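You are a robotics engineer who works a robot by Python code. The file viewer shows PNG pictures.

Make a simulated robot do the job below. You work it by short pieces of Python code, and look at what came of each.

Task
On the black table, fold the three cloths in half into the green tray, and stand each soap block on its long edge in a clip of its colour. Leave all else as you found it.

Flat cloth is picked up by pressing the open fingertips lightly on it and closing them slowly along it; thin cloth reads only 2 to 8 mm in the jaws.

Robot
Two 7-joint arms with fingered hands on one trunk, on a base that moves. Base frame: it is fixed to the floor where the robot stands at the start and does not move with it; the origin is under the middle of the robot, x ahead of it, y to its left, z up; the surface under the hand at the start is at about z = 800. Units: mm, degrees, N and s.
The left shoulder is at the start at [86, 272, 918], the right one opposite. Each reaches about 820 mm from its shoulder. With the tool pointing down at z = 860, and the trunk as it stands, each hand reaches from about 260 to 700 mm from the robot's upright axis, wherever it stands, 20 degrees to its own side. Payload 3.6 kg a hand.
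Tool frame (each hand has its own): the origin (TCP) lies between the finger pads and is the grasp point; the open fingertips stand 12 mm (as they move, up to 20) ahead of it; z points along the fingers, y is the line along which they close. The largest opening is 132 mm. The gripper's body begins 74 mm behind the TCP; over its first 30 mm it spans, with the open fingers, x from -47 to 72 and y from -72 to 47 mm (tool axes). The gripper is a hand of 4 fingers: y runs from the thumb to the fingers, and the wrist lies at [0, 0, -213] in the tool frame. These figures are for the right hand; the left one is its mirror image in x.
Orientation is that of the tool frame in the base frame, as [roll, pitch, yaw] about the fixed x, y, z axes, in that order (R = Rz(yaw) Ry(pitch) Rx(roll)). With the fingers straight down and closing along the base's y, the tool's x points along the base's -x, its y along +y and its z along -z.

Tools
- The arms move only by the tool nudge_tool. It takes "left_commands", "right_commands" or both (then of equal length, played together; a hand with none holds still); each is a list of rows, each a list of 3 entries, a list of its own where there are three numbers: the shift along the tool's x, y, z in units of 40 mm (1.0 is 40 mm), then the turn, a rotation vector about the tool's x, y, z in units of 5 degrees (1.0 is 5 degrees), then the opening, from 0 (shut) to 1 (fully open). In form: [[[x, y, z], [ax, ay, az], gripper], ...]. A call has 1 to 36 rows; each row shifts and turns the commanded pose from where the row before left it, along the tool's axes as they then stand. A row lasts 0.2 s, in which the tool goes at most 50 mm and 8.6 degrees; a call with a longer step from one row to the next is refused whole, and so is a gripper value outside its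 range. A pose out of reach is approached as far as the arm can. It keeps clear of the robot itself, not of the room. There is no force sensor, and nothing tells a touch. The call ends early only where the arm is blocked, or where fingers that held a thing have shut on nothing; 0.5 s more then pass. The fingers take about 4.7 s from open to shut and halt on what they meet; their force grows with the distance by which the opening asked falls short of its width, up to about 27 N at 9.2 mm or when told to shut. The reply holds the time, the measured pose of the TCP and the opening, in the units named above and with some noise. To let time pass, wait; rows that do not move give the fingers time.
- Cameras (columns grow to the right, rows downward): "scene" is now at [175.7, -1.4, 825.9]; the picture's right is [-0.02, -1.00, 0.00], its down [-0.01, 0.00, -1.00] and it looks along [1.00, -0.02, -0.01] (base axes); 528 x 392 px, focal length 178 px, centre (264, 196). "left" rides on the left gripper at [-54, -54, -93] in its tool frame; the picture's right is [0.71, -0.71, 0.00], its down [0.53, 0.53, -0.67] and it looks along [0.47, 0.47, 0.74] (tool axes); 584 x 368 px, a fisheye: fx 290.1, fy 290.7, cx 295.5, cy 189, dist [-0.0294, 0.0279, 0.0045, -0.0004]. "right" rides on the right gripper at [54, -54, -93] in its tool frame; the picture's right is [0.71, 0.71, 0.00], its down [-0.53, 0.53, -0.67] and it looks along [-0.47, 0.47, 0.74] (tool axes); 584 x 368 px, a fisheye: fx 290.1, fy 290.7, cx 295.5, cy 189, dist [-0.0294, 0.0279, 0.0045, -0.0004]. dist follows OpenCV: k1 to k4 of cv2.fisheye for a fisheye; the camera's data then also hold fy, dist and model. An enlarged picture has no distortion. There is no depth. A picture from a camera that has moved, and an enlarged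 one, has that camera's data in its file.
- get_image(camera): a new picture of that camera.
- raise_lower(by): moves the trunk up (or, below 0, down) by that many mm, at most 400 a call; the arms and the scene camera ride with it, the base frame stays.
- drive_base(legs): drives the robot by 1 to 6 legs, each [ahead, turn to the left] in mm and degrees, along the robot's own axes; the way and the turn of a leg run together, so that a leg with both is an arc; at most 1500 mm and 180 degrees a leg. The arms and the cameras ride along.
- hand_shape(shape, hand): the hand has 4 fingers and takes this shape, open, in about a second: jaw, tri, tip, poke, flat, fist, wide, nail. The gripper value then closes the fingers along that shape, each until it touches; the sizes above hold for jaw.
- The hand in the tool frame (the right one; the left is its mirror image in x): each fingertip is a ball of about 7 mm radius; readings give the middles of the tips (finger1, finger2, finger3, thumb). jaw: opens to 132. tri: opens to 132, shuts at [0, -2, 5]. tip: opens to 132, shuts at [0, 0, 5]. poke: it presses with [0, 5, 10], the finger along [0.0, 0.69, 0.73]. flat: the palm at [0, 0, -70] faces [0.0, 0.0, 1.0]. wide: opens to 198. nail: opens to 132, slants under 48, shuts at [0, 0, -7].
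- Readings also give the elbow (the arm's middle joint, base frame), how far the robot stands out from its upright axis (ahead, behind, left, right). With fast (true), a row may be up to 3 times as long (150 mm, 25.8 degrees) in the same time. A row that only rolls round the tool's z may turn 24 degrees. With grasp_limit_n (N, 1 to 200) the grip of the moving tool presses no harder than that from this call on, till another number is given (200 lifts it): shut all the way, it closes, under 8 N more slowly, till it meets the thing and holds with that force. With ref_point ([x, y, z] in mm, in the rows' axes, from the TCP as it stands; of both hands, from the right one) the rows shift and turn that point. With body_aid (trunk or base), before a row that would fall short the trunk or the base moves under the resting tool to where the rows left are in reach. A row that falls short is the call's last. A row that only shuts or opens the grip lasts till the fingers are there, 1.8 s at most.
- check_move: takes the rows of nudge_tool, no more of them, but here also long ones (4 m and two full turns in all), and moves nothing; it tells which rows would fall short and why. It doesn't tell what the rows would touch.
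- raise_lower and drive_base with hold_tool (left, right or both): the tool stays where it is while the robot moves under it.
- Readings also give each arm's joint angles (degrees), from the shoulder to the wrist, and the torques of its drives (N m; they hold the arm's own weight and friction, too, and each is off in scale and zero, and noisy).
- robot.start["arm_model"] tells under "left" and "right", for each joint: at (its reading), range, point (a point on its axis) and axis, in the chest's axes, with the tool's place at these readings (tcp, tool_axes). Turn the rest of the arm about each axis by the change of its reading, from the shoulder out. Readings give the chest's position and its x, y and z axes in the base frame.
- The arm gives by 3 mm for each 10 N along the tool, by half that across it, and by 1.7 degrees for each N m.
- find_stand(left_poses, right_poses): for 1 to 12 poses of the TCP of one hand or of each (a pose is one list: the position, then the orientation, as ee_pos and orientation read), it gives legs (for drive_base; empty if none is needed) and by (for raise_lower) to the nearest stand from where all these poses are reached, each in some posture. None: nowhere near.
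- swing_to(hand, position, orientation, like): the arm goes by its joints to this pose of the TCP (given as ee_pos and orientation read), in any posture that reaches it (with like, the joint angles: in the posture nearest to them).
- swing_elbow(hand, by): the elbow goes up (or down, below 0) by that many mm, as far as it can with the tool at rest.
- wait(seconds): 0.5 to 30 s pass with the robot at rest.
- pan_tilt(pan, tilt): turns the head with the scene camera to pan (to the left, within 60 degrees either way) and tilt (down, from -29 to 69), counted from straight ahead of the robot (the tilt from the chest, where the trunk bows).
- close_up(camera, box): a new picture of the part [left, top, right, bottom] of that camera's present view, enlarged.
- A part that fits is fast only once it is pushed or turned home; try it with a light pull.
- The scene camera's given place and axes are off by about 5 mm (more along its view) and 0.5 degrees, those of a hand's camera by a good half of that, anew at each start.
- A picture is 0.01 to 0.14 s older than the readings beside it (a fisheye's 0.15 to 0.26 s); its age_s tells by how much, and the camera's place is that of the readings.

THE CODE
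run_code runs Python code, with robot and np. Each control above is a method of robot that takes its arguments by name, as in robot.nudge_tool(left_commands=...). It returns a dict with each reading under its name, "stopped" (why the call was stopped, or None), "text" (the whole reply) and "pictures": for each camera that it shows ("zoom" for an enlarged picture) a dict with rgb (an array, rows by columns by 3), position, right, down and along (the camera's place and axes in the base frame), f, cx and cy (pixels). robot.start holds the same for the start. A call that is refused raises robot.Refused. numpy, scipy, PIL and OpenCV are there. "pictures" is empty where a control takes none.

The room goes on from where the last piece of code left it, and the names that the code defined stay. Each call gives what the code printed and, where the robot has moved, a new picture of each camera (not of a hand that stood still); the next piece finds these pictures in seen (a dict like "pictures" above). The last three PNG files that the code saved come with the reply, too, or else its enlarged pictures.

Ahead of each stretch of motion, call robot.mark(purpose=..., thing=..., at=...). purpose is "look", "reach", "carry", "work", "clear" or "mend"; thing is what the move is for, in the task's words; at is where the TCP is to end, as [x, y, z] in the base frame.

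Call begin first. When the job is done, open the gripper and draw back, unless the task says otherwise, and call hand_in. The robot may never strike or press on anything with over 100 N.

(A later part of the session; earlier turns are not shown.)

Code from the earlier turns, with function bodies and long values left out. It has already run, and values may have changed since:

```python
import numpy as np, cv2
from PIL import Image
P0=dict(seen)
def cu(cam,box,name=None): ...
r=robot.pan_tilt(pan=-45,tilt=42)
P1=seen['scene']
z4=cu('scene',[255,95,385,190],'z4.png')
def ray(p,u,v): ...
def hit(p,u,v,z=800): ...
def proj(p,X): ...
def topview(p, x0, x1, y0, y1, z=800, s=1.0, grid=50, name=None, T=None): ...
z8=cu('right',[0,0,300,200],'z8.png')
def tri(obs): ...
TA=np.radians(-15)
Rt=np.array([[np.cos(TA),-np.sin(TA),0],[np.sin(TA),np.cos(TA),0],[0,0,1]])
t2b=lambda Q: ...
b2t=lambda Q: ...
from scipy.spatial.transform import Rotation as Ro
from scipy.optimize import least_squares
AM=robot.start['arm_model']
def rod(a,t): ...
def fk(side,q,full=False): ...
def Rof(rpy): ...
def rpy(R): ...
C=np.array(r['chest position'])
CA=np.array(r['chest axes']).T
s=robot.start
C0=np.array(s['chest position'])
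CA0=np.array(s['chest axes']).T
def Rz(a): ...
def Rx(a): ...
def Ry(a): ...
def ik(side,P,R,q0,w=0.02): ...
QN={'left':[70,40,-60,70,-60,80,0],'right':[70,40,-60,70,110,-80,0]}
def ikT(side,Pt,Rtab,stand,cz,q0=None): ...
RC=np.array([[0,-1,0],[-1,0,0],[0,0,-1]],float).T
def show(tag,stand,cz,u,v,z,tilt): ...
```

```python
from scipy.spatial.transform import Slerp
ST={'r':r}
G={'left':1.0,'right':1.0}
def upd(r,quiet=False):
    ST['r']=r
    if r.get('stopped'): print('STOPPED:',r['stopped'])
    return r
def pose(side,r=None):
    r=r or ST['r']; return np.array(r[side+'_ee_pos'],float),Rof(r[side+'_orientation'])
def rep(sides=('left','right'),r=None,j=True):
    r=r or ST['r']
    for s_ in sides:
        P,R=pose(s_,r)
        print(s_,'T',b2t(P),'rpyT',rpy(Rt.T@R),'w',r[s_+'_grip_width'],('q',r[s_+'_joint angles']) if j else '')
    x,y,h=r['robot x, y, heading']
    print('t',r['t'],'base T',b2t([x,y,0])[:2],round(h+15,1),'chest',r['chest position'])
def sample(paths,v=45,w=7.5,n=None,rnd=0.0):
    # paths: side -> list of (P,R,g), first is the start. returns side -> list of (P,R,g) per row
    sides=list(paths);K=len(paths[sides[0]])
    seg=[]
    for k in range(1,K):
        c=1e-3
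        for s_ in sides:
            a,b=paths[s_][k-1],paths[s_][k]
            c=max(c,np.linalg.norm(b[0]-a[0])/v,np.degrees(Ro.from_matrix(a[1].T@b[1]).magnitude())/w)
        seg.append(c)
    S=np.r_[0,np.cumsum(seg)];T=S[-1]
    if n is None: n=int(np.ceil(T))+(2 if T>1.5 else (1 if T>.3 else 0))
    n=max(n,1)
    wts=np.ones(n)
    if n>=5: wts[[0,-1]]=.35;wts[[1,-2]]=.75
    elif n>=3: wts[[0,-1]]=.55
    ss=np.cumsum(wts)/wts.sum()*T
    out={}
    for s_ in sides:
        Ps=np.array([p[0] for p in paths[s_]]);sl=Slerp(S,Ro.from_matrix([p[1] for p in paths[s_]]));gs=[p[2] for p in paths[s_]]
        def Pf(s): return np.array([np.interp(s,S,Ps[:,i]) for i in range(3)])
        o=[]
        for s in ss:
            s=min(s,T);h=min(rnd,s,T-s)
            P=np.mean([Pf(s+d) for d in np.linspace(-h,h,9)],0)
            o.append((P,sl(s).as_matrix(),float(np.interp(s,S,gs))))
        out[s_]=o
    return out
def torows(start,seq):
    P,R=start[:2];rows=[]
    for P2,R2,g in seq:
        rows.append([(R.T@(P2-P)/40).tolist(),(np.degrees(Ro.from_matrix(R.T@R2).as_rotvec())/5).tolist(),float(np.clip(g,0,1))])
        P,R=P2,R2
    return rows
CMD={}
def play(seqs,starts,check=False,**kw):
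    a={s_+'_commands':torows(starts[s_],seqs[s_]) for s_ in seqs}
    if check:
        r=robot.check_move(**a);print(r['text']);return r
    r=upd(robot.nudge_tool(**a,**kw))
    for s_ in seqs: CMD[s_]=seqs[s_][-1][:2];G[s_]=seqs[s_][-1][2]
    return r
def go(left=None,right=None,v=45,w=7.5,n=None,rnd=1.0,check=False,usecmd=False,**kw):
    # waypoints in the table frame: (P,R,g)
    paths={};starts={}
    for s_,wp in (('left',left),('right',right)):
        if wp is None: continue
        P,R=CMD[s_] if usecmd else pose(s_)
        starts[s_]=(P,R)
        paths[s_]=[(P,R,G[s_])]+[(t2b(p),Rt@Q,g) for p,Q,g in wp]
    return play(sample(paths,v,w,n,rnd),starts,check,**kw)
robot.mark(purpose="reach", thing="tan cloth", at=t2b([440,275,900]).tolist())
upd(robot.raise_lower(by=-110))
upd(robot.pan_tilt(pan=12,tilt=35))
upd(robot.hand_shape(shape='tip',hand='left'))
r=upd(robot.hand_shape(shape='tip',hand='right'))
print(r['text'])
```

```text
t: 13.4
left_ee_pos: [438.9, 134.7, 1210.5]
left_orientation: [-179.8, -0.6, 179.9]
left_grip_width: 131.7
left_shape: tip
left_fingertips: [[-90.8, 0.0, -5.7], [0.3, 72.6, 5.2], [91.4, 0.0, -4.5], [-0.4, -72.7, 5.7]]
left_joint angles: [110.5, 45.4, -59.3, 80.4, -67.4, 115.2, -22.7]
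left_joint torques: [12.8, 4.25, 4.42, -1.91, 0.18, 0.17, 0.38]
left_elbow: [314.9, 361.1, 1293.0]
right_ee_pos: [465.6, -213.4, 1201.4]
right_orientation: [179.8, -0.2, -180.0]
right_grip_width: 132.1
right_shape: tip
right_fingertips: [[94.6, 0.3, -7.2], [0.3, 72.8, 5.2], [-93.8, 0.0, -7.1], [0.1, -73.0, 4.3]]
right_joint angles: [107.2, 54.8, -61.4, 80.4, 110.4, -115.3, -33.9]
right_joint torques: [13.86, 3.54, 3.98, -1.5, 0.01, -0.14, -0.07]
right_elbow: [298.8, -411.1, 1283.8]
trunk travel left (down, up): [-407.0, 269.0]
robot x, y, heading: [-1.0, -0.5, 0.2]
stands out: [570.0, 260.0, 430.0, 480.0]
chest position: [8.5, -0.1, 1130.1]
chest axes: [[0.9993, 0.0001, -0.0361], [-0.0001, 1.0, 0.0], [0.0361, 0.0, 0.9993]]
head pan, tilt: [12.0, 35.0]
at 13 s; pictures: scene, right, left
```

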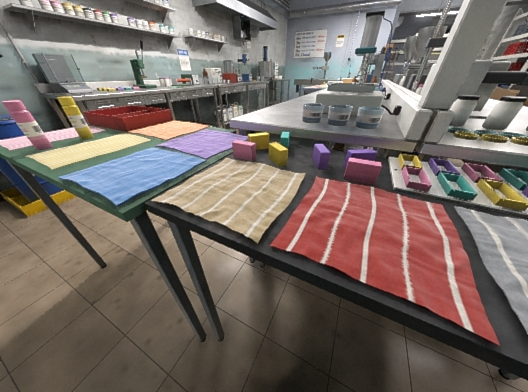

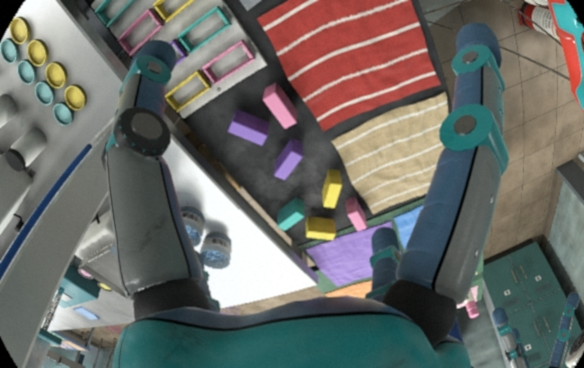

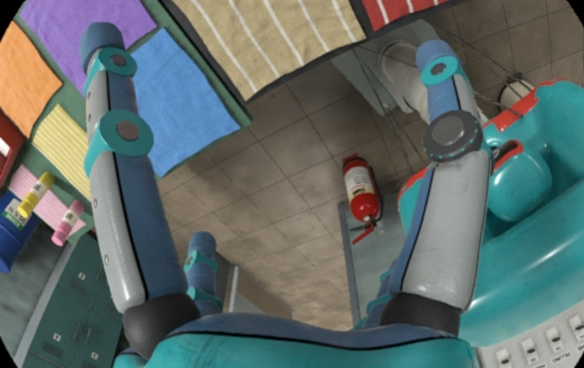

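```python
RP=Rz(-8)@RC
L=[([440,383,885],RP,0.5)];R_=[([440,167,885],RP,0.5)]
c=go(left=L,right=R_,check=True)
```

```text
every row is in reach
left fingertips at the last pose, as now bent (base frame): [[560.0, 340.0, 893.0], [457.0, 285.0, 882.0], [489.0, 173.0, 892.0], [592.0, 228.0, 883.0]]
right fingertips at the last pose, as now bent (base frame): [[432.0, -40.0, 893.0], [403.0, 75.0, 881.0], [506.0, 133.0, 893.0], [536.0, 18.0, 881.0]]
at 13 s; pictures: scene
```

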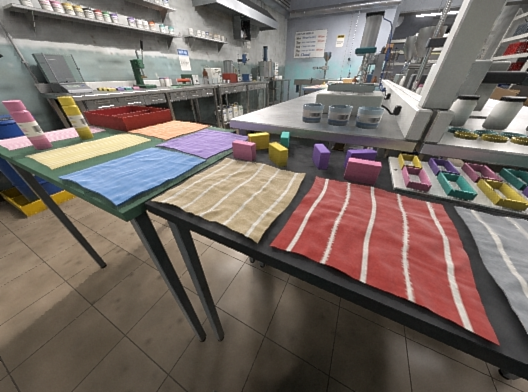

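```python
robot.mark(purpose="reach", thing="tan cloth", at=t2b([440,275,885]).tolist())
r=go(left=L,right=R_);rep();print(r['left_fingertips'],r['right_fingertips'])
```

```text
left T [440.6 383.1 887.5] rpyT [-179.9    0.   -98. ] w 65.9 ('q', [87.0, 54.9, -89.3, 86.3, -82.3, 74.4, 24.4])
right T [440.6 166.  886.3] rpyT [-179.8    0.   -98.2] w 65.9 ('q', [92.3, 12.2, -80.7, 67.6, 91.5, -82.3, -83.7])
t 17.0 base T [-0.8 -0.7] 15.2 chest [8.5, -0.1, 1130.1]
[[-93.4, 0.6, -5.7], [0.0, 39.7, 4.8], [93.0, -0.8, -6.4], [0.0, -39.6, 4.8]] [[95.9, 0.1, -9.1], [0.0, 38.5, 5.5], [-96.3, 0.1, -9.5], [-0.7, -40.6, 5.3]]
at 17 s; pictures: scene, right, left
```

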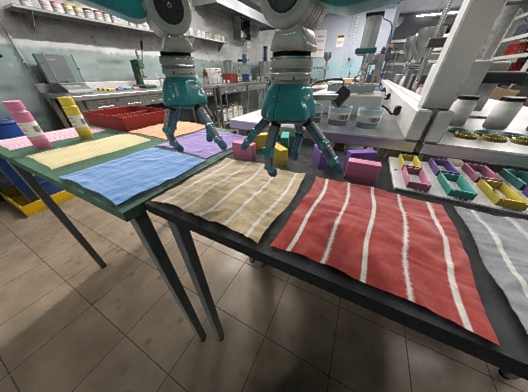

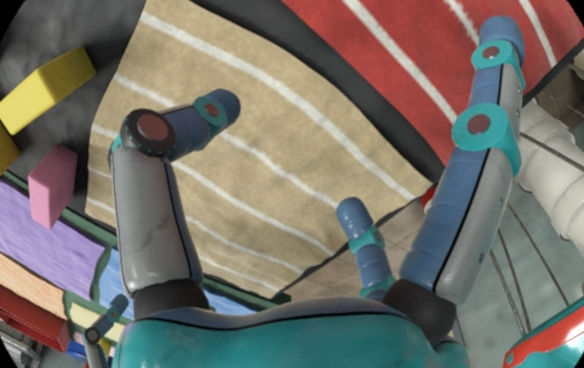

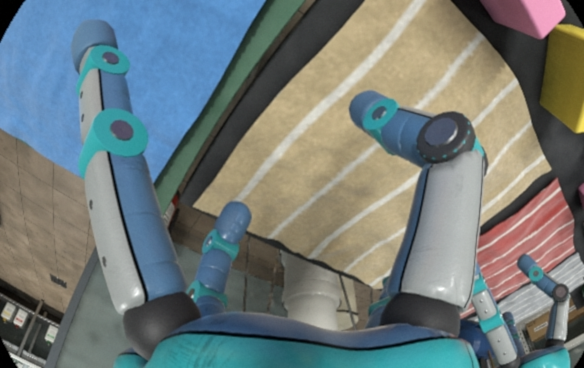

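```python
A=dict(seen)
a=topview(A['left'],290,620,110,440,z=803,s=2,grid=25,T=t2b)
b=topview(A['right'],290,620,110,440,z=803,s=2,grid=25,T=t2b)
Image.fromarray(np.hstack([a,b])).save('a.png')
zs=cu('scene',[140,90,340,250],'b.png')
for nm,o in dict(NR=[(A['left'],378,290),(A['right'],431,187)],NL=[(A['left'],193,206),(A['right'],275,299)],FL=[(A['right'],87,212),(P0['scene'],187,147)]).items():
    X,e=tri(o);print(nm,b2t(X),e)
```

```text
NR [310.  155.1 814. ] [0.4, 0.4]
NL [303.5 395.6 806.8] [1.9, 1.9]
FL [554.5 394.  803.7] [0.0, 0.0]
at 17 s; pictures: a.png, b.png
```

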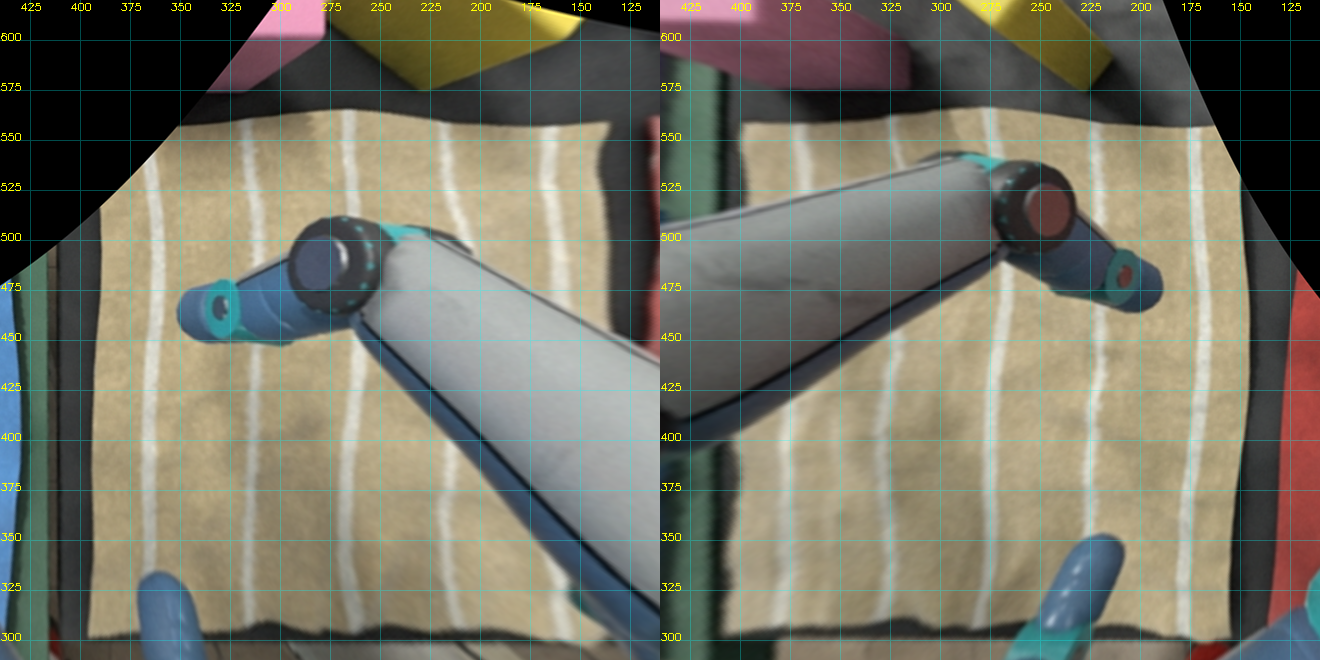

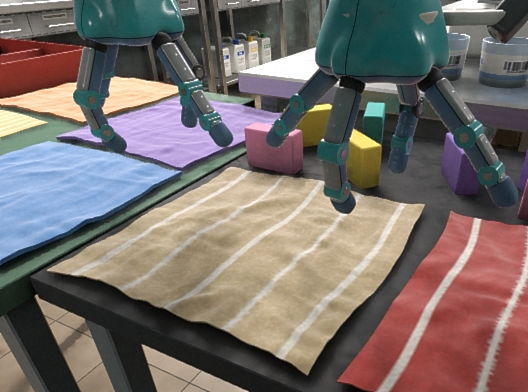

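```python
def tq(r=None):
    r=r or ST['r']
    for s_ in ('left','right'):
        P,R=pose(s_,r)
        print(s_,'meas-cmd',Rt.T@(P-CMD[s_][0]),'z',P[2],'w',r[s_+'_grip_width'],'tips',r[s_+'_fingertips'][1],r[s_+'_fingertips'][3],'tq',r[s_+'_joint torques'])
robot.mark(purpose="reach", thing="tan cloth", at=t2b([432,270,815]).tolist())
r=go(left=[([432,375,823],RP,0.5)],right=[([432,165,823],RP,0.5)],v=25);tq()
r=go(left=[([432,375,816],RP,0.5)],right=[([432,165,816],RP,0.5)],n=3,usecmd=True);tq()
```

```text
left meas-cmd [-0.2  0.  -0.1] z 822.9 w 65.9 tips [0.0, 39.7, 4.8] [0.0, -39.6, 4.8] tq [13.41, 4.59, 5.08, -1.27, 0.15, 0.14, 0.35]
right meas-cmd [ 0.3 -0.2  0.1] z 823.1 w 65.9 tips [0.0, 38.5, 5.5] [-0.7, -40.6, 5.3] tq [15.94, 4.53, 4.34, -0.19, 0.05, -0.14, -0.09]
left meas-cmd [-0.1  0.5 -0.1] z 815.9 w 65.9 tips [0.0, 39.7, 4.8] [0.0, -39.6, 4.8] tq [13.41, 5.2, 5.0, -0.56, 0.15, 0.12, 0.44]
right meas-cmd [0.5 0.3 0.4] z 816.4 w 65.9 tips [0.0, 38.5, 5.5] [-0.7, -40.6, 5.3] tq [14.83, 3.69, 4.07, -0.25, 0.01, -0.13, -0.09]
at 19 s; pictures: scene, right, left
```

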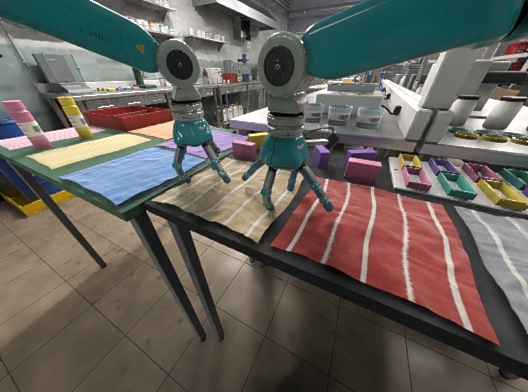

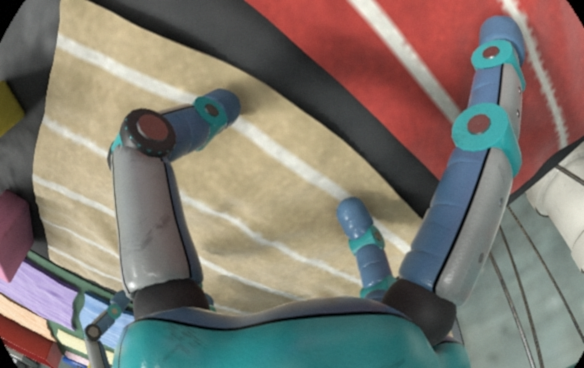

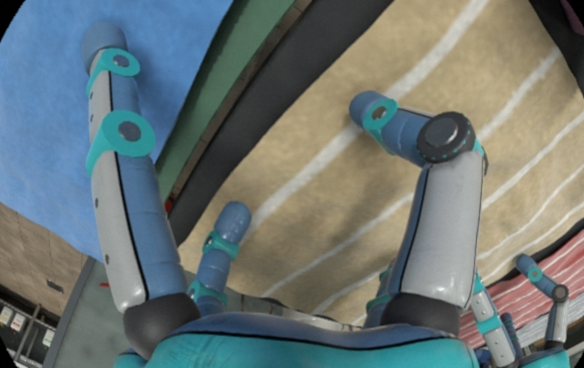

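```python
r=go(left=[([432,375,812],RP,0.5)],right=[([432,165,812],RP,0.5)],n=2,usecmd=True);tq()
```

```text
left meas-cmd [ 0.1 -0.1  0.1] z 812.1 w 65.9 tips [0.0, 39.7, 4.8] [0.0, -39.6, 4.8] tq [13.74, 5.31, 5.05, -0.92, 0.17, 0.18, 0.38]
right meas-cmd [0.4 0.4 3.6] z 815.6 w 66.6 tips [-0.3, 39.2, 3.7] [-0.7, -40.6, 5.3] tq [11.93, 3.16, 2.46, 0.0, -0.05, 0.02, -0.15]
at 20 s; pictures: scene, left
```

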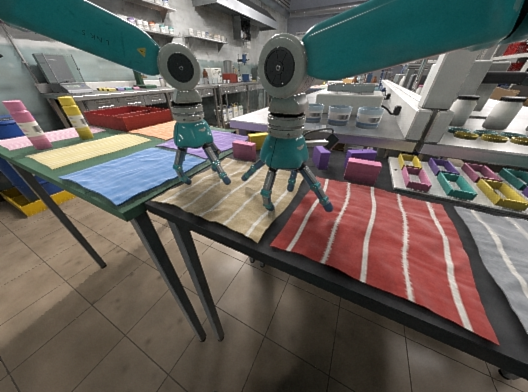

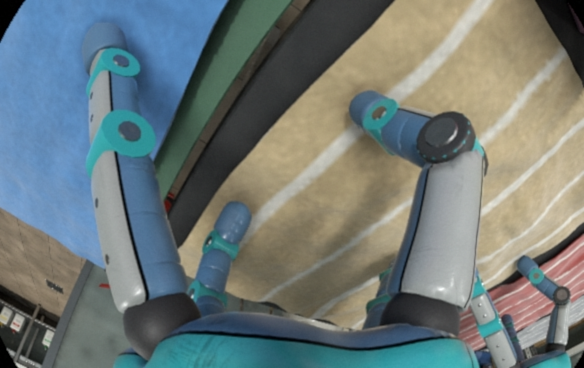

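```python
r=go(left=[([432,375,808],RP,0.5)],n=2,usecmd=True);tq();rep()
```

```text
left meas-cmd [ 0.1 -0.2  2.5] z 810.5 w 66.6 tips [0.0, 39.7, 4.8] [0.0, -39.6, 4.8] tq [12.17, 4.23, 3.73, -1.32, 0.26, -0.02, 0.36]
right meas-cmd [0.5 0.4 4.5] z 816.5 w 64.0 tips [-0.1, 39.0, 3.7] [-0.6, -40.6, 5.9] tq [11.85, 3.13, 1.87, 0.6, 0.04, -0.04, -0.08]
left T [432.1 374.8 810.5] rpyT [179.9   0.  -97.9] w 66.6 ('q', [80.1, 50.8, -91.8, 84.7, -87.9, 67.5, 26.5])
right T [432.5 165.4 816.5] rpyT [179.8   0.2 -98. ] w 64.0 ('q', [86.4, 8.9, -85.1, 65.0, 87.8, -76.2, -84.1])
t 21.1 base T [-0.8 -0.7] 15.2 chest [7.6, -0.1, 1130.4]
at 21 s; pictures: scene
```

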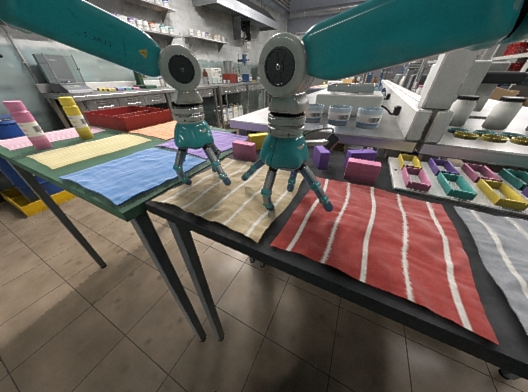

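```python
def closeon(zl,zr,n=14,g0=0.5):
    seqs={};starts={}
    for s_,z in (('left',zl),('right',zr)):
        P,R=CMD[s_];starts[s_]=(P,R);P2=P.copy();P2[2]=z
        seqs[s_]=[(P+(P2-P)*min(1,(i+1)/2),R,max(0,g0*(1-(i+1)/n))) for i in range(n+2)]
    return play(seqs,starts)
robot.mark(purpose="work", thing="tan cloth", at=t2b([432,270,812]).tolist())
r=closeon(808,814);tq()
zs=cu('scene',[150,120,330,255],'b.png')
```

```text
STOPPED: stopped in row 3 (left hand): the held thing left the tool; the commanded pose is now the measured one
left meas-cmd [ 2.  -0.6  2.8] z 810.8 w 55.5 tips [0.3, 32.0, 4.2] [0.0, -36.0, 4.8] tq [12.74, 4.89, 3.8, -1.03, 0.37, 0.6, 0.39]
right meas-cmd [1.2 0.5 2.4] z 816.4 w 54.4 tips [-0.7, 30.5, 4.7] [-0.4, -35.2, 4.4] tq [14.04, 3.23, 3.77, -0.04, 0.38, -0.08, -0.14]
at 23 s; pictures: scene, right, left, b.png
```

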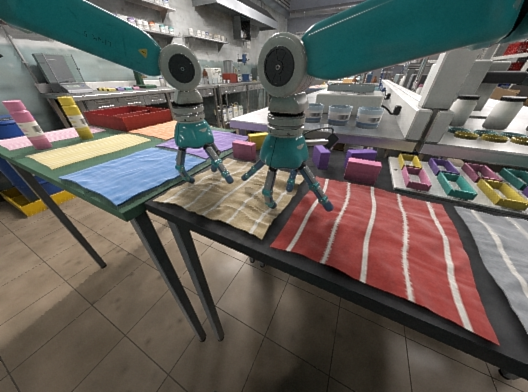

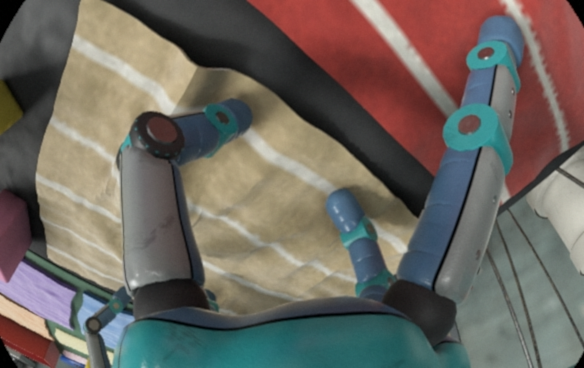

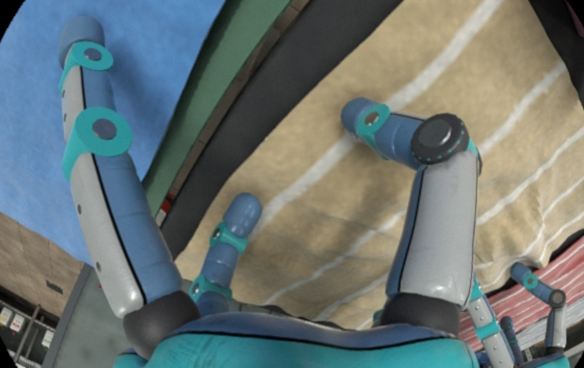

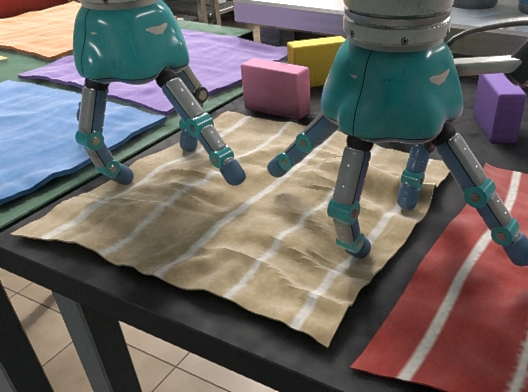

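```python
print(r['text'])
z=cu('right',[100,0,420,260],'a.png')
z=cu('left',[160,0,480,260],'b.png')
```

```text
t: 22.6
left_ee_pos: [516.1, 249.3, 810.8]
left_orientation: [-179.8, 0.0, -112.9]
left_grip_width: 55.5
left_shape: tip
left_fingertips: [[-96.2, 0.0, -9.6], [0.3, 32.0, 4.2], [96.2, 0.5, -9.0], [0.0, -36.0, 4.8]]
left_joint angles: [80.2, 50.8, -91.7, 84.8, -88.0, 67.4, 26.6]
left_joint torques: [12.74, 4.89, 3.8, -1.03, 0.37, 0.6, 0.39]
left_elbow: [319.0, 434.0, 1135.0]
right_ee_pos: [461.3, 47.7, 816.4]
right_orientation: [-179.9, 0.0, -112.8]
right_grip_width: 54.4
right_shape: tip
right_fingertips: [[95.9, 0.1, -9.1], [-0.7, 30.5, 4.7], [-96.3, 0.1, -9.5], [-0.4, -35.2, 4.4]]
right_joint angles: [86.5, 8.9, -85.2, 65.0, 87.6, -76.3, -84.1]
right_joint torques: [14.04, 3.23, 3.77, -0.04, 0.38, -0.08, -0.14]
right_elbow: [351.0, -211.1, 1100.0]
left joints allow a turn about the tool's z of: [190.0, -140.0]
right joints allow a turn about the tool's z of: [260.0, -80.0]
trunk travel left (down, up): [-407.0, 268.0]
robot x, y, heading: [-1.0, -0.5, 0.2]
stands out: [620.0, 260.0, 510.0, 350.0]
chest position: [8.4, -0.4, 1130.0]
chest axes: [[0.9993, 0.0001, -0.0362], [-0.0001, 1.0, 0.0003], [0.0362, -0.0003, 0.9993]]
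head pan, tilt: [12.0, 35.0]
stopped in row 3 (left hand): the held thing left the tool; the commanded pose is now the measured one
at 23 s; pictures: a.png, b.png
```

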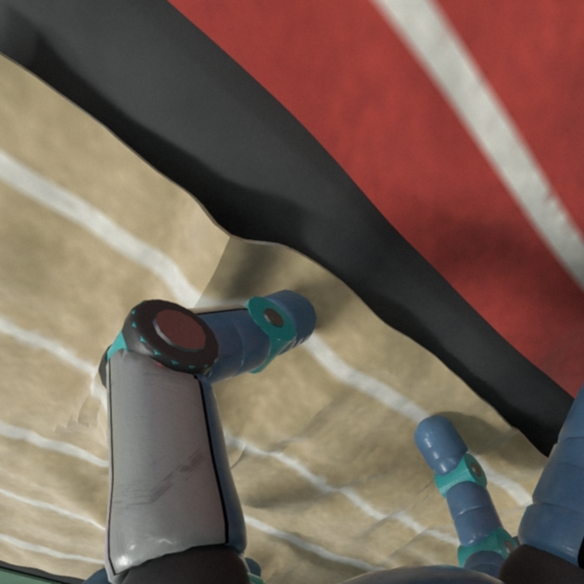

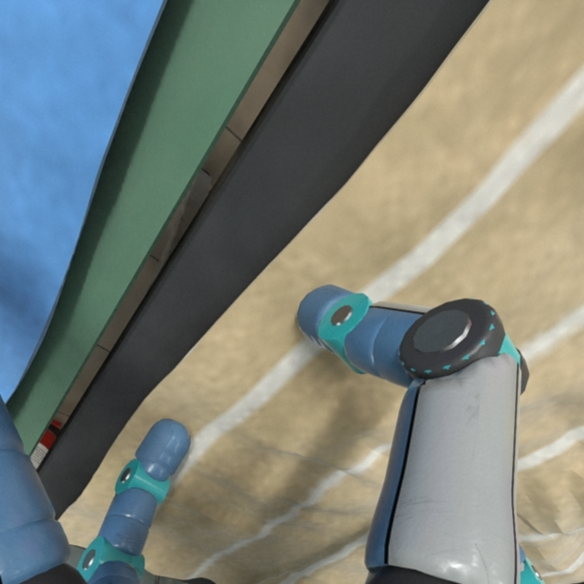

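```python
for s_ in ('left','right'): CMD[s_]=pose(s_)
r=closeon(809,814.5,n=11,g0=0.41);tq()
zs=cu('scene',[150,120,330,255],'b.png')
```

```text
STOPPED: stopped in row 2 (right hand): the held thing left the tool; the commanded pose is now the measured one
left meas-cmd [-0.2  0.1  1.4] z 810.4 w 47.0 tips [0.2, 26.0, 5.1] [0.1, -30.4, 4.7] tq [12.69, 4.63, 3.94, -1.07, 0.32, 0.46, 0.35]
right meas-cmd [-0.9  0.3  1.5] z 816.0 w 49.2 tips [0.4, 28.2, 4.7] [0.8, -30.8, 5.2] tq [13.95, 3.39, 3.6, -0.08, 0.22, -0.05, -0.13]
at 26 s; pictures: scene, right, left, b.png
```

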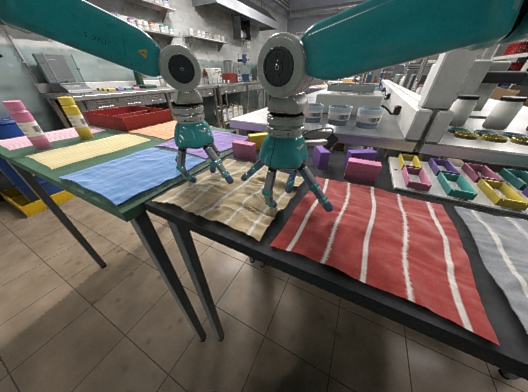

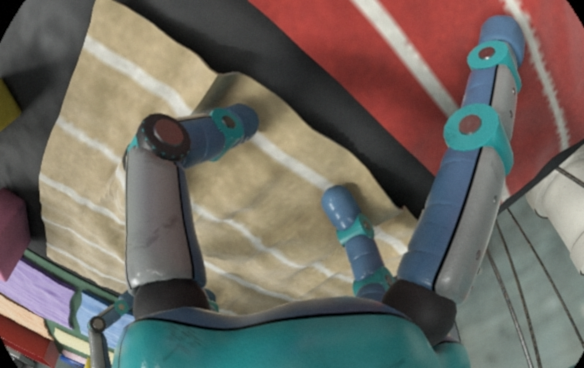

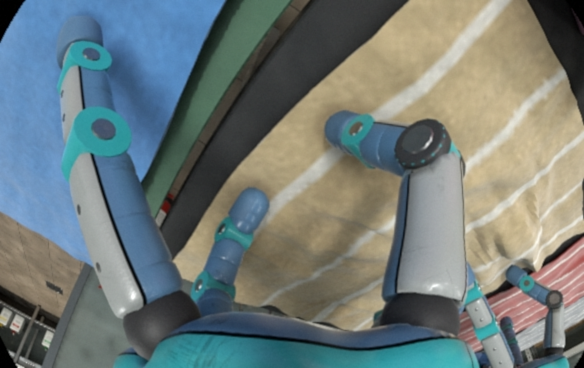

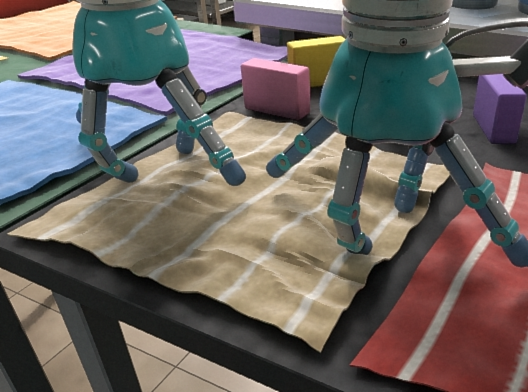

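```python
z=cu('scene',[240,165,320,225],'a.png')
z=cu('scene',[160,150,240,210],'b.png')
z=cu('right',[180,50,420,250],'c.png')
```

```text
at 26 s; pictures: a.png, b.png, c.png
```

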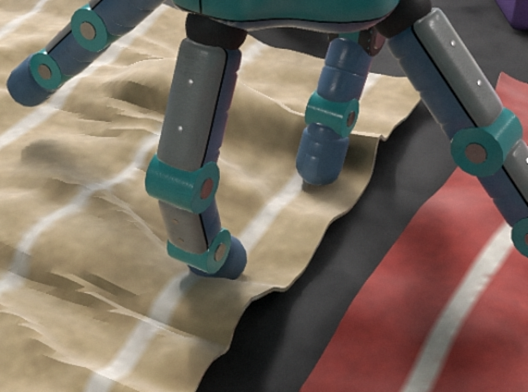

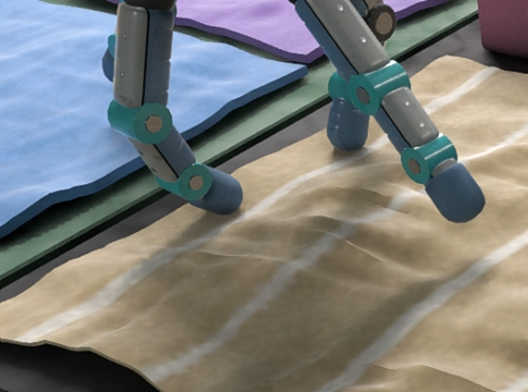

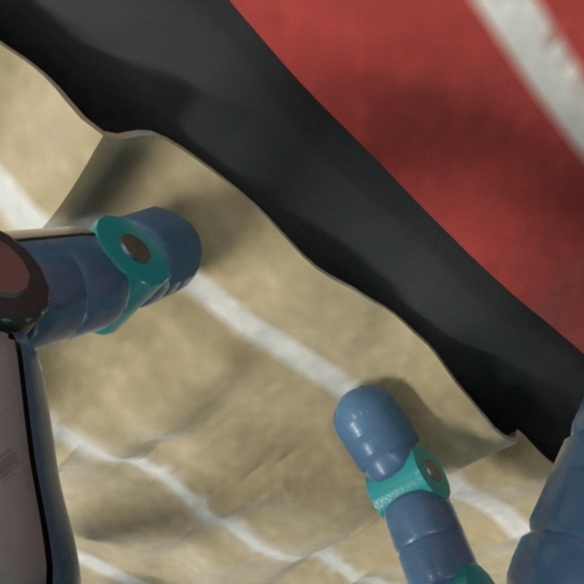

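```python
B={c:robot.get_image(camera=c)['pictures'][c] for c in ('left','right','scene')}
a=topview(A['scene'],280,620,110,440,z=806,s=2,grid=25,T=t2b)
b=topview(B['scene'],280,620,110,440,z=806,s=2,grid=25,T=t2b)
Image.fromarray(np.hstack([a,b])).save('a.png')
a=topview(B['left'],280,620,110,440,z=802,s=2,grid=25,T=t2b)
b=topview(B['right'],280,620,110,440,z=808,s=2,grid=25,T=t2b)
Image.fromarray(np.hstack([a,b])).save('b.png')
```

```text
at 26 s; pictures: a.png, b.png
```

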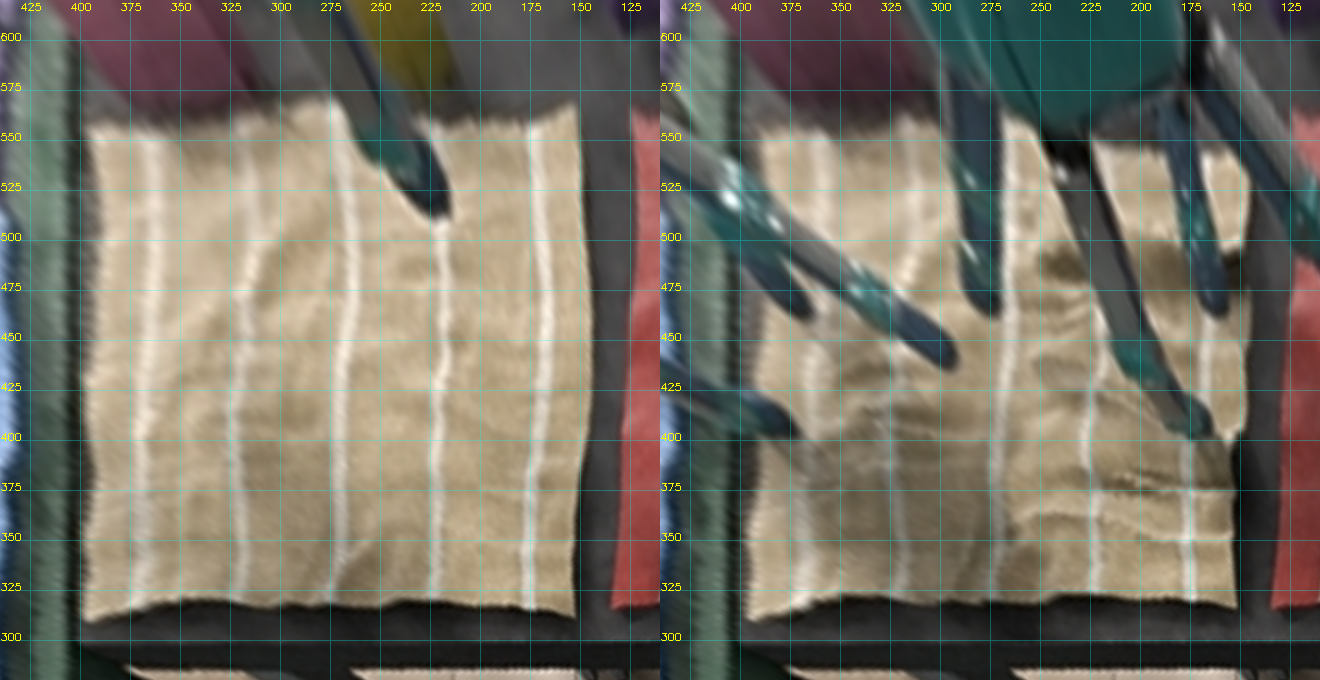

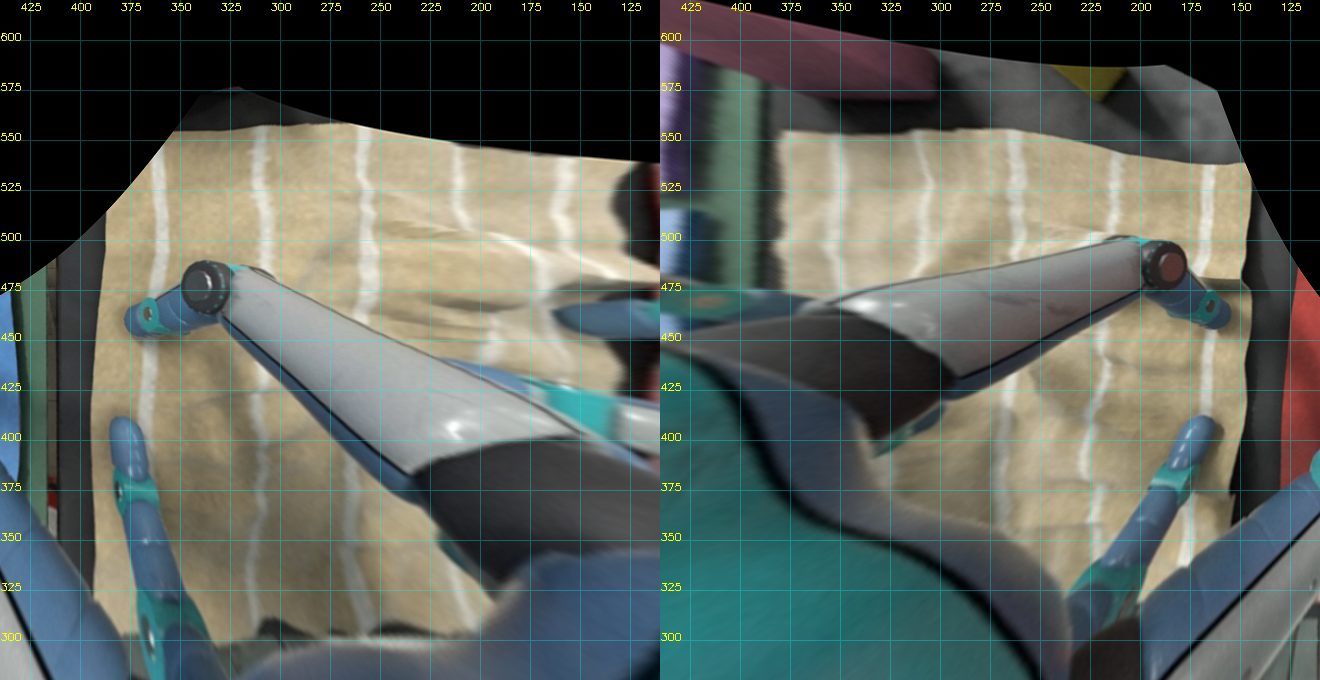

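```python
for s_ in ('left','right'): CMD[s_]=pose(s_)
def shut(zl,zr,extra=1,**kw):
    seqs={};starts={}
    for s_,z in (('left',zl),('right',zr)):
        if z is None: continue
        P,R=CMD[s_];starts[s_]=(P,R);P2=P.copy();P2[2]=z
        seqs[s_]=[(P2,R,0.0)]*(1+extra)
    return play(seqs,starts,**kw)
r=shut(809,815,extra=9);tq()
zs=cu('scene',[150,120,330,255],'b.png')
```

```text
left meas-cmd [ 0.6 -0.2  2. ] z 811.0 w 44.0 tips [0.1, 28.4, 5.7] [0.1, -28.7, 4.9] tq [10.62, 4.62, 2.48, -0.24, 0.59, 0.54, 0.38]
right meas-cmd [0.1 0.  1.3] z 816.3 w 44.8 tips [0.4, 28.2, 4.7] [-0.3, -28.0, 5.4] tq [12.67, 2.11, 3.03, 0.35, 0.35, 0.01, -0.07]
at 28 s; pictures: scene, right, b.png
```

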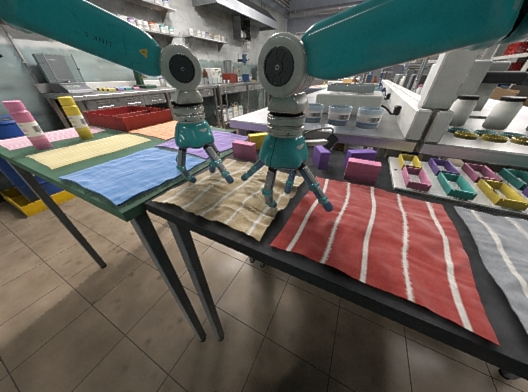

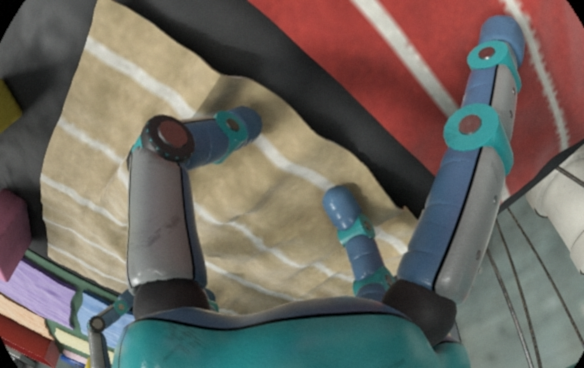

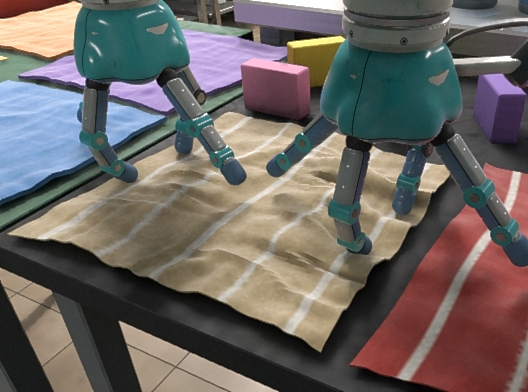

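```python
r=shut(811.8,817.5,extra=8);tq()
zs=cu('scene',[150,120,330,255],'b.png')
```

```text
left meas-cmd [-1.2 -0.1 -0.4] z 811.4 w 45.1 tips [0.4, 30.1, 6.0] [0.1, -28.7, 4.9] tq [12.45, 5.21, 4.41, -1.23, -0.02, 0.0, 0.4]
right meas-cmd [-1.2  0.2 -0.7] z 816.8 w 45.1 tips [-0.8, 30.7, 6.1] [-0.2, -29.2, 6.1] tq [14.81, 3.95, 4.14, -0.25, 0.08, -0.16, -0.13]
at 31 s; pictures: scene, b.png
```

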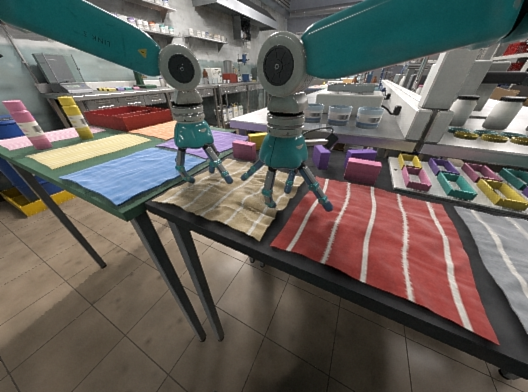

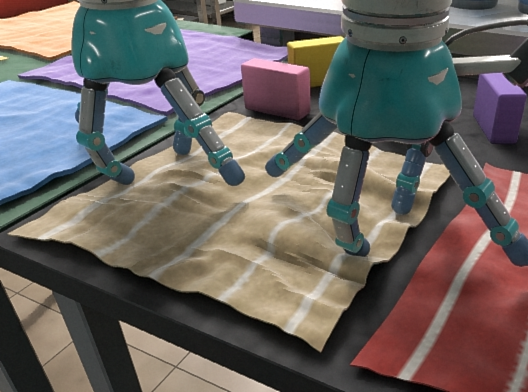

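```python
r=shut(813.8,819.5,extra=6);tq()
zs=cu('scene',[150,120,330,255],'b.png')
```

```text
left meas-cmd [-1.   0.3 -1.9] z 811.9 w 44.4 tips [-0.6, 28.9, 4.9] [0.1, -28.7, 4.9] tq [13.74, 5.33, 5.1, -1.07, 0.18, 0.19, 0.35]
right meas-cmd [-1.1 -0.1 -1.4] z 818.1 w 44.8 tips [0.8, 27.6, 5.6] [-0.2, -29.2, 6.1] tq [15.15, 3.75, 4.1, -0.19, 0.01, -0.12, -0.09]
at 34 s; pictures: scene, b.png
```

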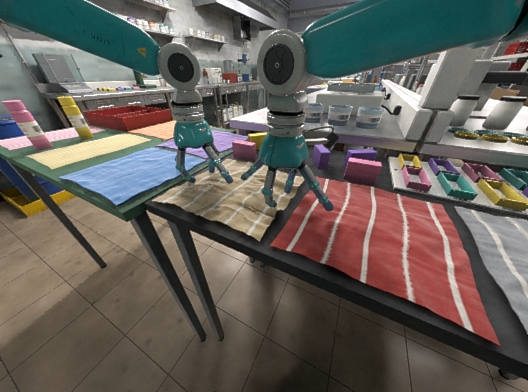

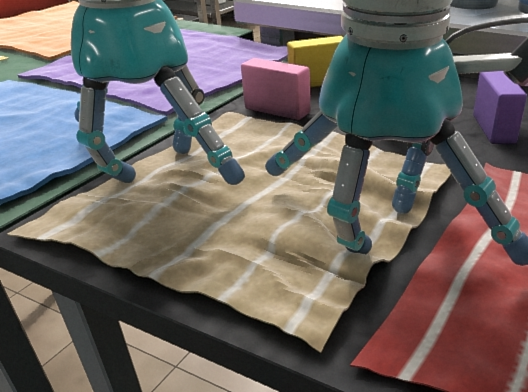

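```python
for s_ in ('left','right'): CMD[s_]=pose(s_)
def ramp(gs,sides=('left','right'),dz=0,**kw):
    seqs={};starts={}
    for s_ in sides:
        P,R=CMD[s_];starts[s_]=(P,R)
        seqs[s_]=[(P+np.array([0,0,dz*(i+1)/len(gs)]),R,g) for i,g in enumerate(gs)]
    return play(seqs,starts,**kw)
r=ramp([0.37]+list(np.linspace(0.34,0,12)));tq();print(r['t'])
zs=cu('scene',[150,120,330,255],'b.png')
```

```text
left meas-cmd [-0.2 -0.1  0. ] z 811.9 w 0.0 tips [-0.7, 3.2, 4.0] [0.4, -4.2, 5.2] tq [13.77, 4.86, 5.19, -1.17, 0.2, 0.21, 0.39]
right meas-cmd [-0.5  0.1  1.5] z 819.6 w 0.0 tips [0.3, 3.1, 8.9] [0.1, -4.0, 5.9] tq [13.93, 3.86, 3.49, -0.47, -0.28, 0.12, -0.05]
42.2
at 43 s; pictures: scene, right, left, b.png
```

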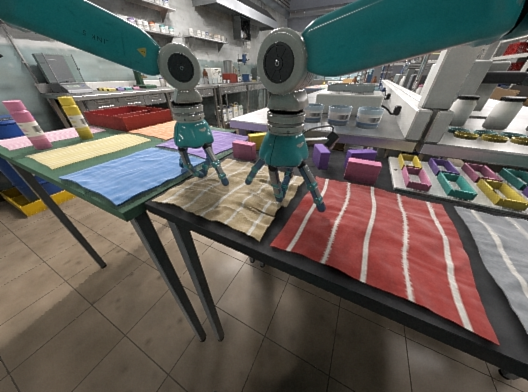

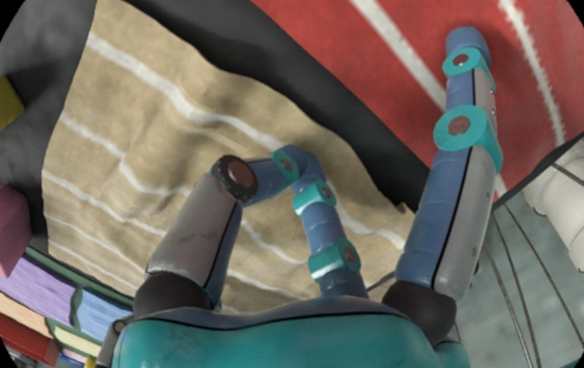

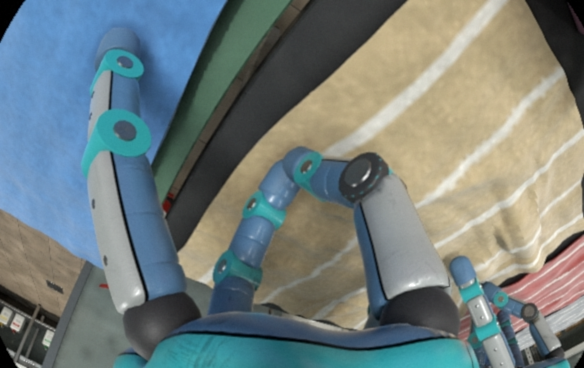

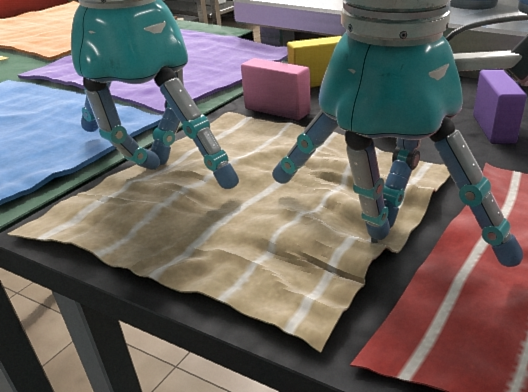

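```python
print(r['left_fingertips'],r['right_fingertips'])
robot.mark(purpose="mend", thing="tan cloth", at=t2b([432,270,826]).tolist())
for s_ in ('left','right'): CMD[s_]=pose(s_)
r=go(left=[([432,375,824],RP,0.0)],right=[([430,166,830],RP,0.0)],n=2,usecmd=True)
r=ramp([0.85,0.85]);tq();print(r['left_fingertips'],r['right_fingertips'])
zs=cu('scene',[150,120,330,255],'b.png')
```

```text
[[-92.7, 0.1, -7.2], [-0.7, 3.2, 4.0], [93.1, 0.1, -5.7], [0.4, -4.2, 5.2]] [[93.9, -0.3, -7.4], [0.3, 3.1, 8.9], [-92.6, 0.3, -7.2], [0.1, -4.0, 5.9]]
left meas-cmd [-0.3 -0.   0.9] z 824.9 w 113.2 tips [-0.2, 62.6, 4.4] [0.8, -63.9, 5.0] tq [13.92, 5.32, 5.19, -0.82, 0.2, 0.17, 0.4]
right meas-cmd [ 0.7  0.4 -1.7] z 828.3 w 113.2 tips [0.3, 63.1, 4.9] [-0.1, -62.9, 4.7] tq [15.35, 4.3, 4.34, -0.41, -0.01, -0.13, -0.13]
[[-94.6, 1.0, -8.2], [-0.2, 62.6, 4.4], [95.6, 0.1, -10.0], [0.8, -63.9, 5.0]] [[96.5, -0.4, -8.7], [0.3, 63.1, 4.9], [-96.1, 0.7, -9.0], [-0.1, -62.9, 4.7]]
at 47 s; pictures: scene, right, left, b.png
```

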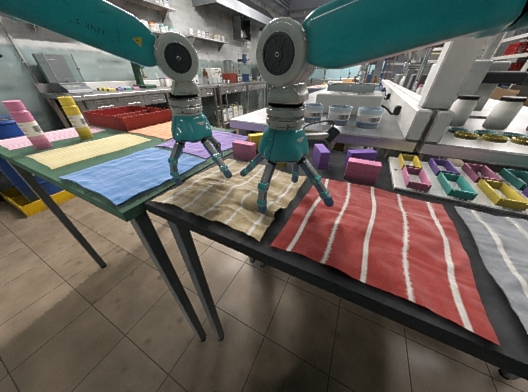

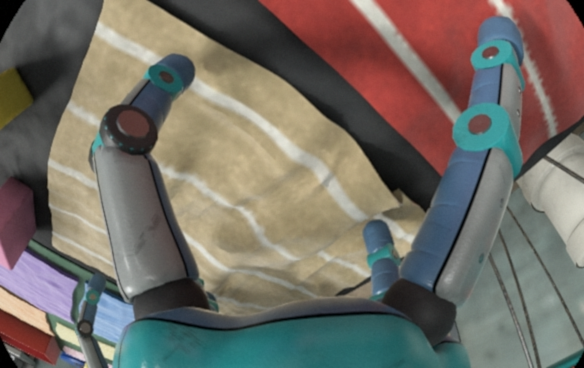

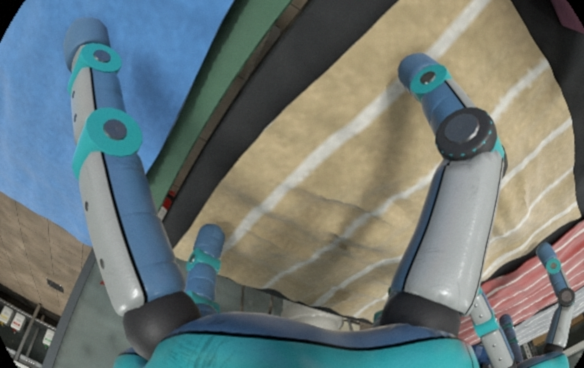

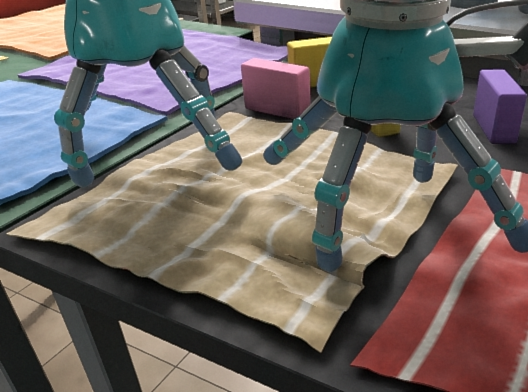

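```python
robot.mark(purpose="work", thing="tan cloth", at=t2b([430,270,813]).tolist())
r=go(left=[([431,372,810.6],RP,0.85)],right=[([427,168,816.2],RP,0.85)],n=4);tq()
r=ramp(list(np.linspace(0.81,0.55,7)));tq();print(r['t'])
zs=cu('scene',[150,120,330,255],'b.png')
```

```text
left meas-cmd [ 0.2 -0.1  0.3] z 810.9 w 112.8 tips [-0.2, 62.6, 4.4] [0.8, -63.9, 5.0] tq [13.59, 5.91, 4.82, -0.75, 0.17, 0.09, 0.41]
right meas-cmd [-0.5 -0.4  0.5] z 816.7 w 113.2 tips [0.3, 63.1, 4.9] [-0.1, -62.9, 4.7] tq [14.89, 4.46, 4.17, 0.18, -0.05, -0.03, -0.02]
STOPPED: stopped in row 2 (left hand): the held thing left the tool; the commanded pose is now the measured one
left meas-cmd [ 0.6 -0.1  0.5] z 811.1 w 98.4 tips [0.3, 57.7, 5.5] [-0.1, -56.7, 5.2] tq [13.21, 5.65, 4.59, -0.64, 0.13, 0.17, 0.45]
right meas-cmd [-0.5 -0.5  0.3] z 816.5 w 101.4 tips [0.2, 62.1, 5.0] [0.3, -57.3, 4.7] tq [15.34, 3.77, 4.18, 0.05, -0.06, -0.15, -0.04]
49.5
at 50 s; pictures: scene, right, left, b.png
```

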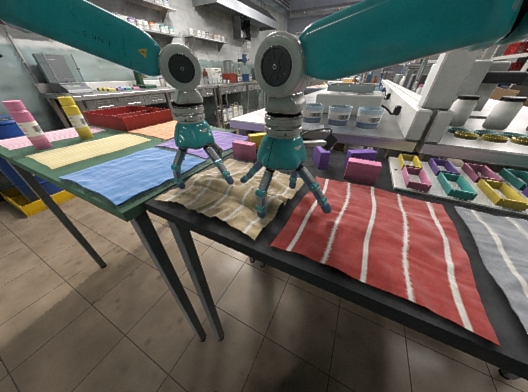

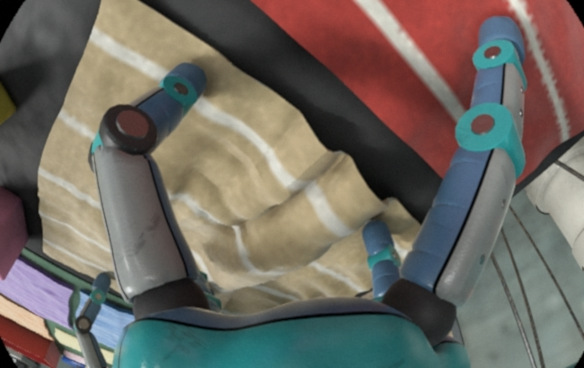

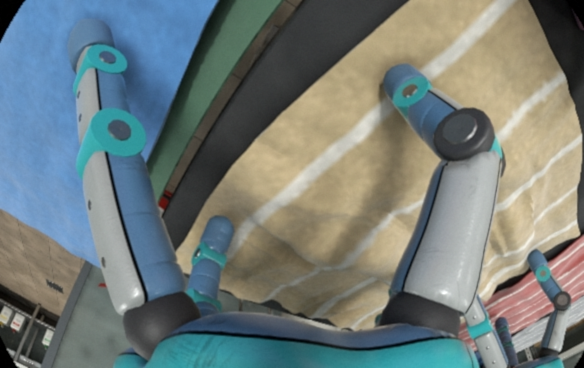

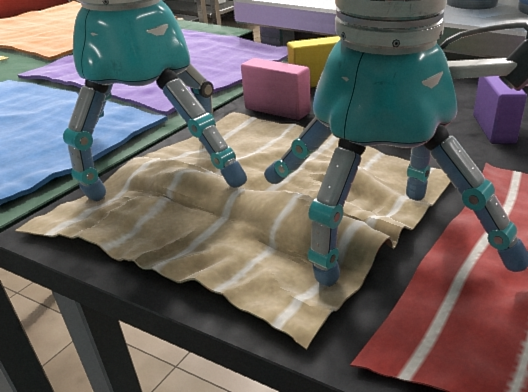

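```python
def press_ramp(gs,zl,zr,**kw):
    seqs={};starts={}
    for s_,z in (('left',zl),('right',zr)):
        P,R=CMD[s_];starts[s_]=(P,R);P2=P.copy();P2[2]=z
        seqs[s_]=[(P2,R,g) for g in gs]
    r=play(seqs,starts,**kw)
    if r['stopped']:
        for s_ in seqs: CMD[s_]=pose(s_)
    return r
for s_ in ('left','right'): CMD[s_]=pose(s_)
r=press_ramp([0.79]+list(np.linspace(0.72,0.42,7)),810.7,816.1);tq();print(r['t'])
zs=cu('scene',[150,120,330,255],'b.png')
```

```text
STOPPED: stopped in row 6 (right hand): the held thing left the tool; the commanded pose is now the measured one
left meas-cmd [0. 0. 0.] z 811.3 w 65.9 tips [-0.3, 39.7, 5.4] [0.5, -40.0, 5.4] tq [13.51, 4.97, 4.98, -1.06, 0.18, 0.22, 0.34]
right meas-cmd [0. 0. 0.] z 816.4 w 85.1 tips [0.8, 34.8, 5.1] [-0.3, -37.3, 5.2] tq [15.01, 4.09, 4.18, 0.12, 0.05, -0.18, -0.03]
52.6
at 53 s; pictures: scene, right, left, b.png
```

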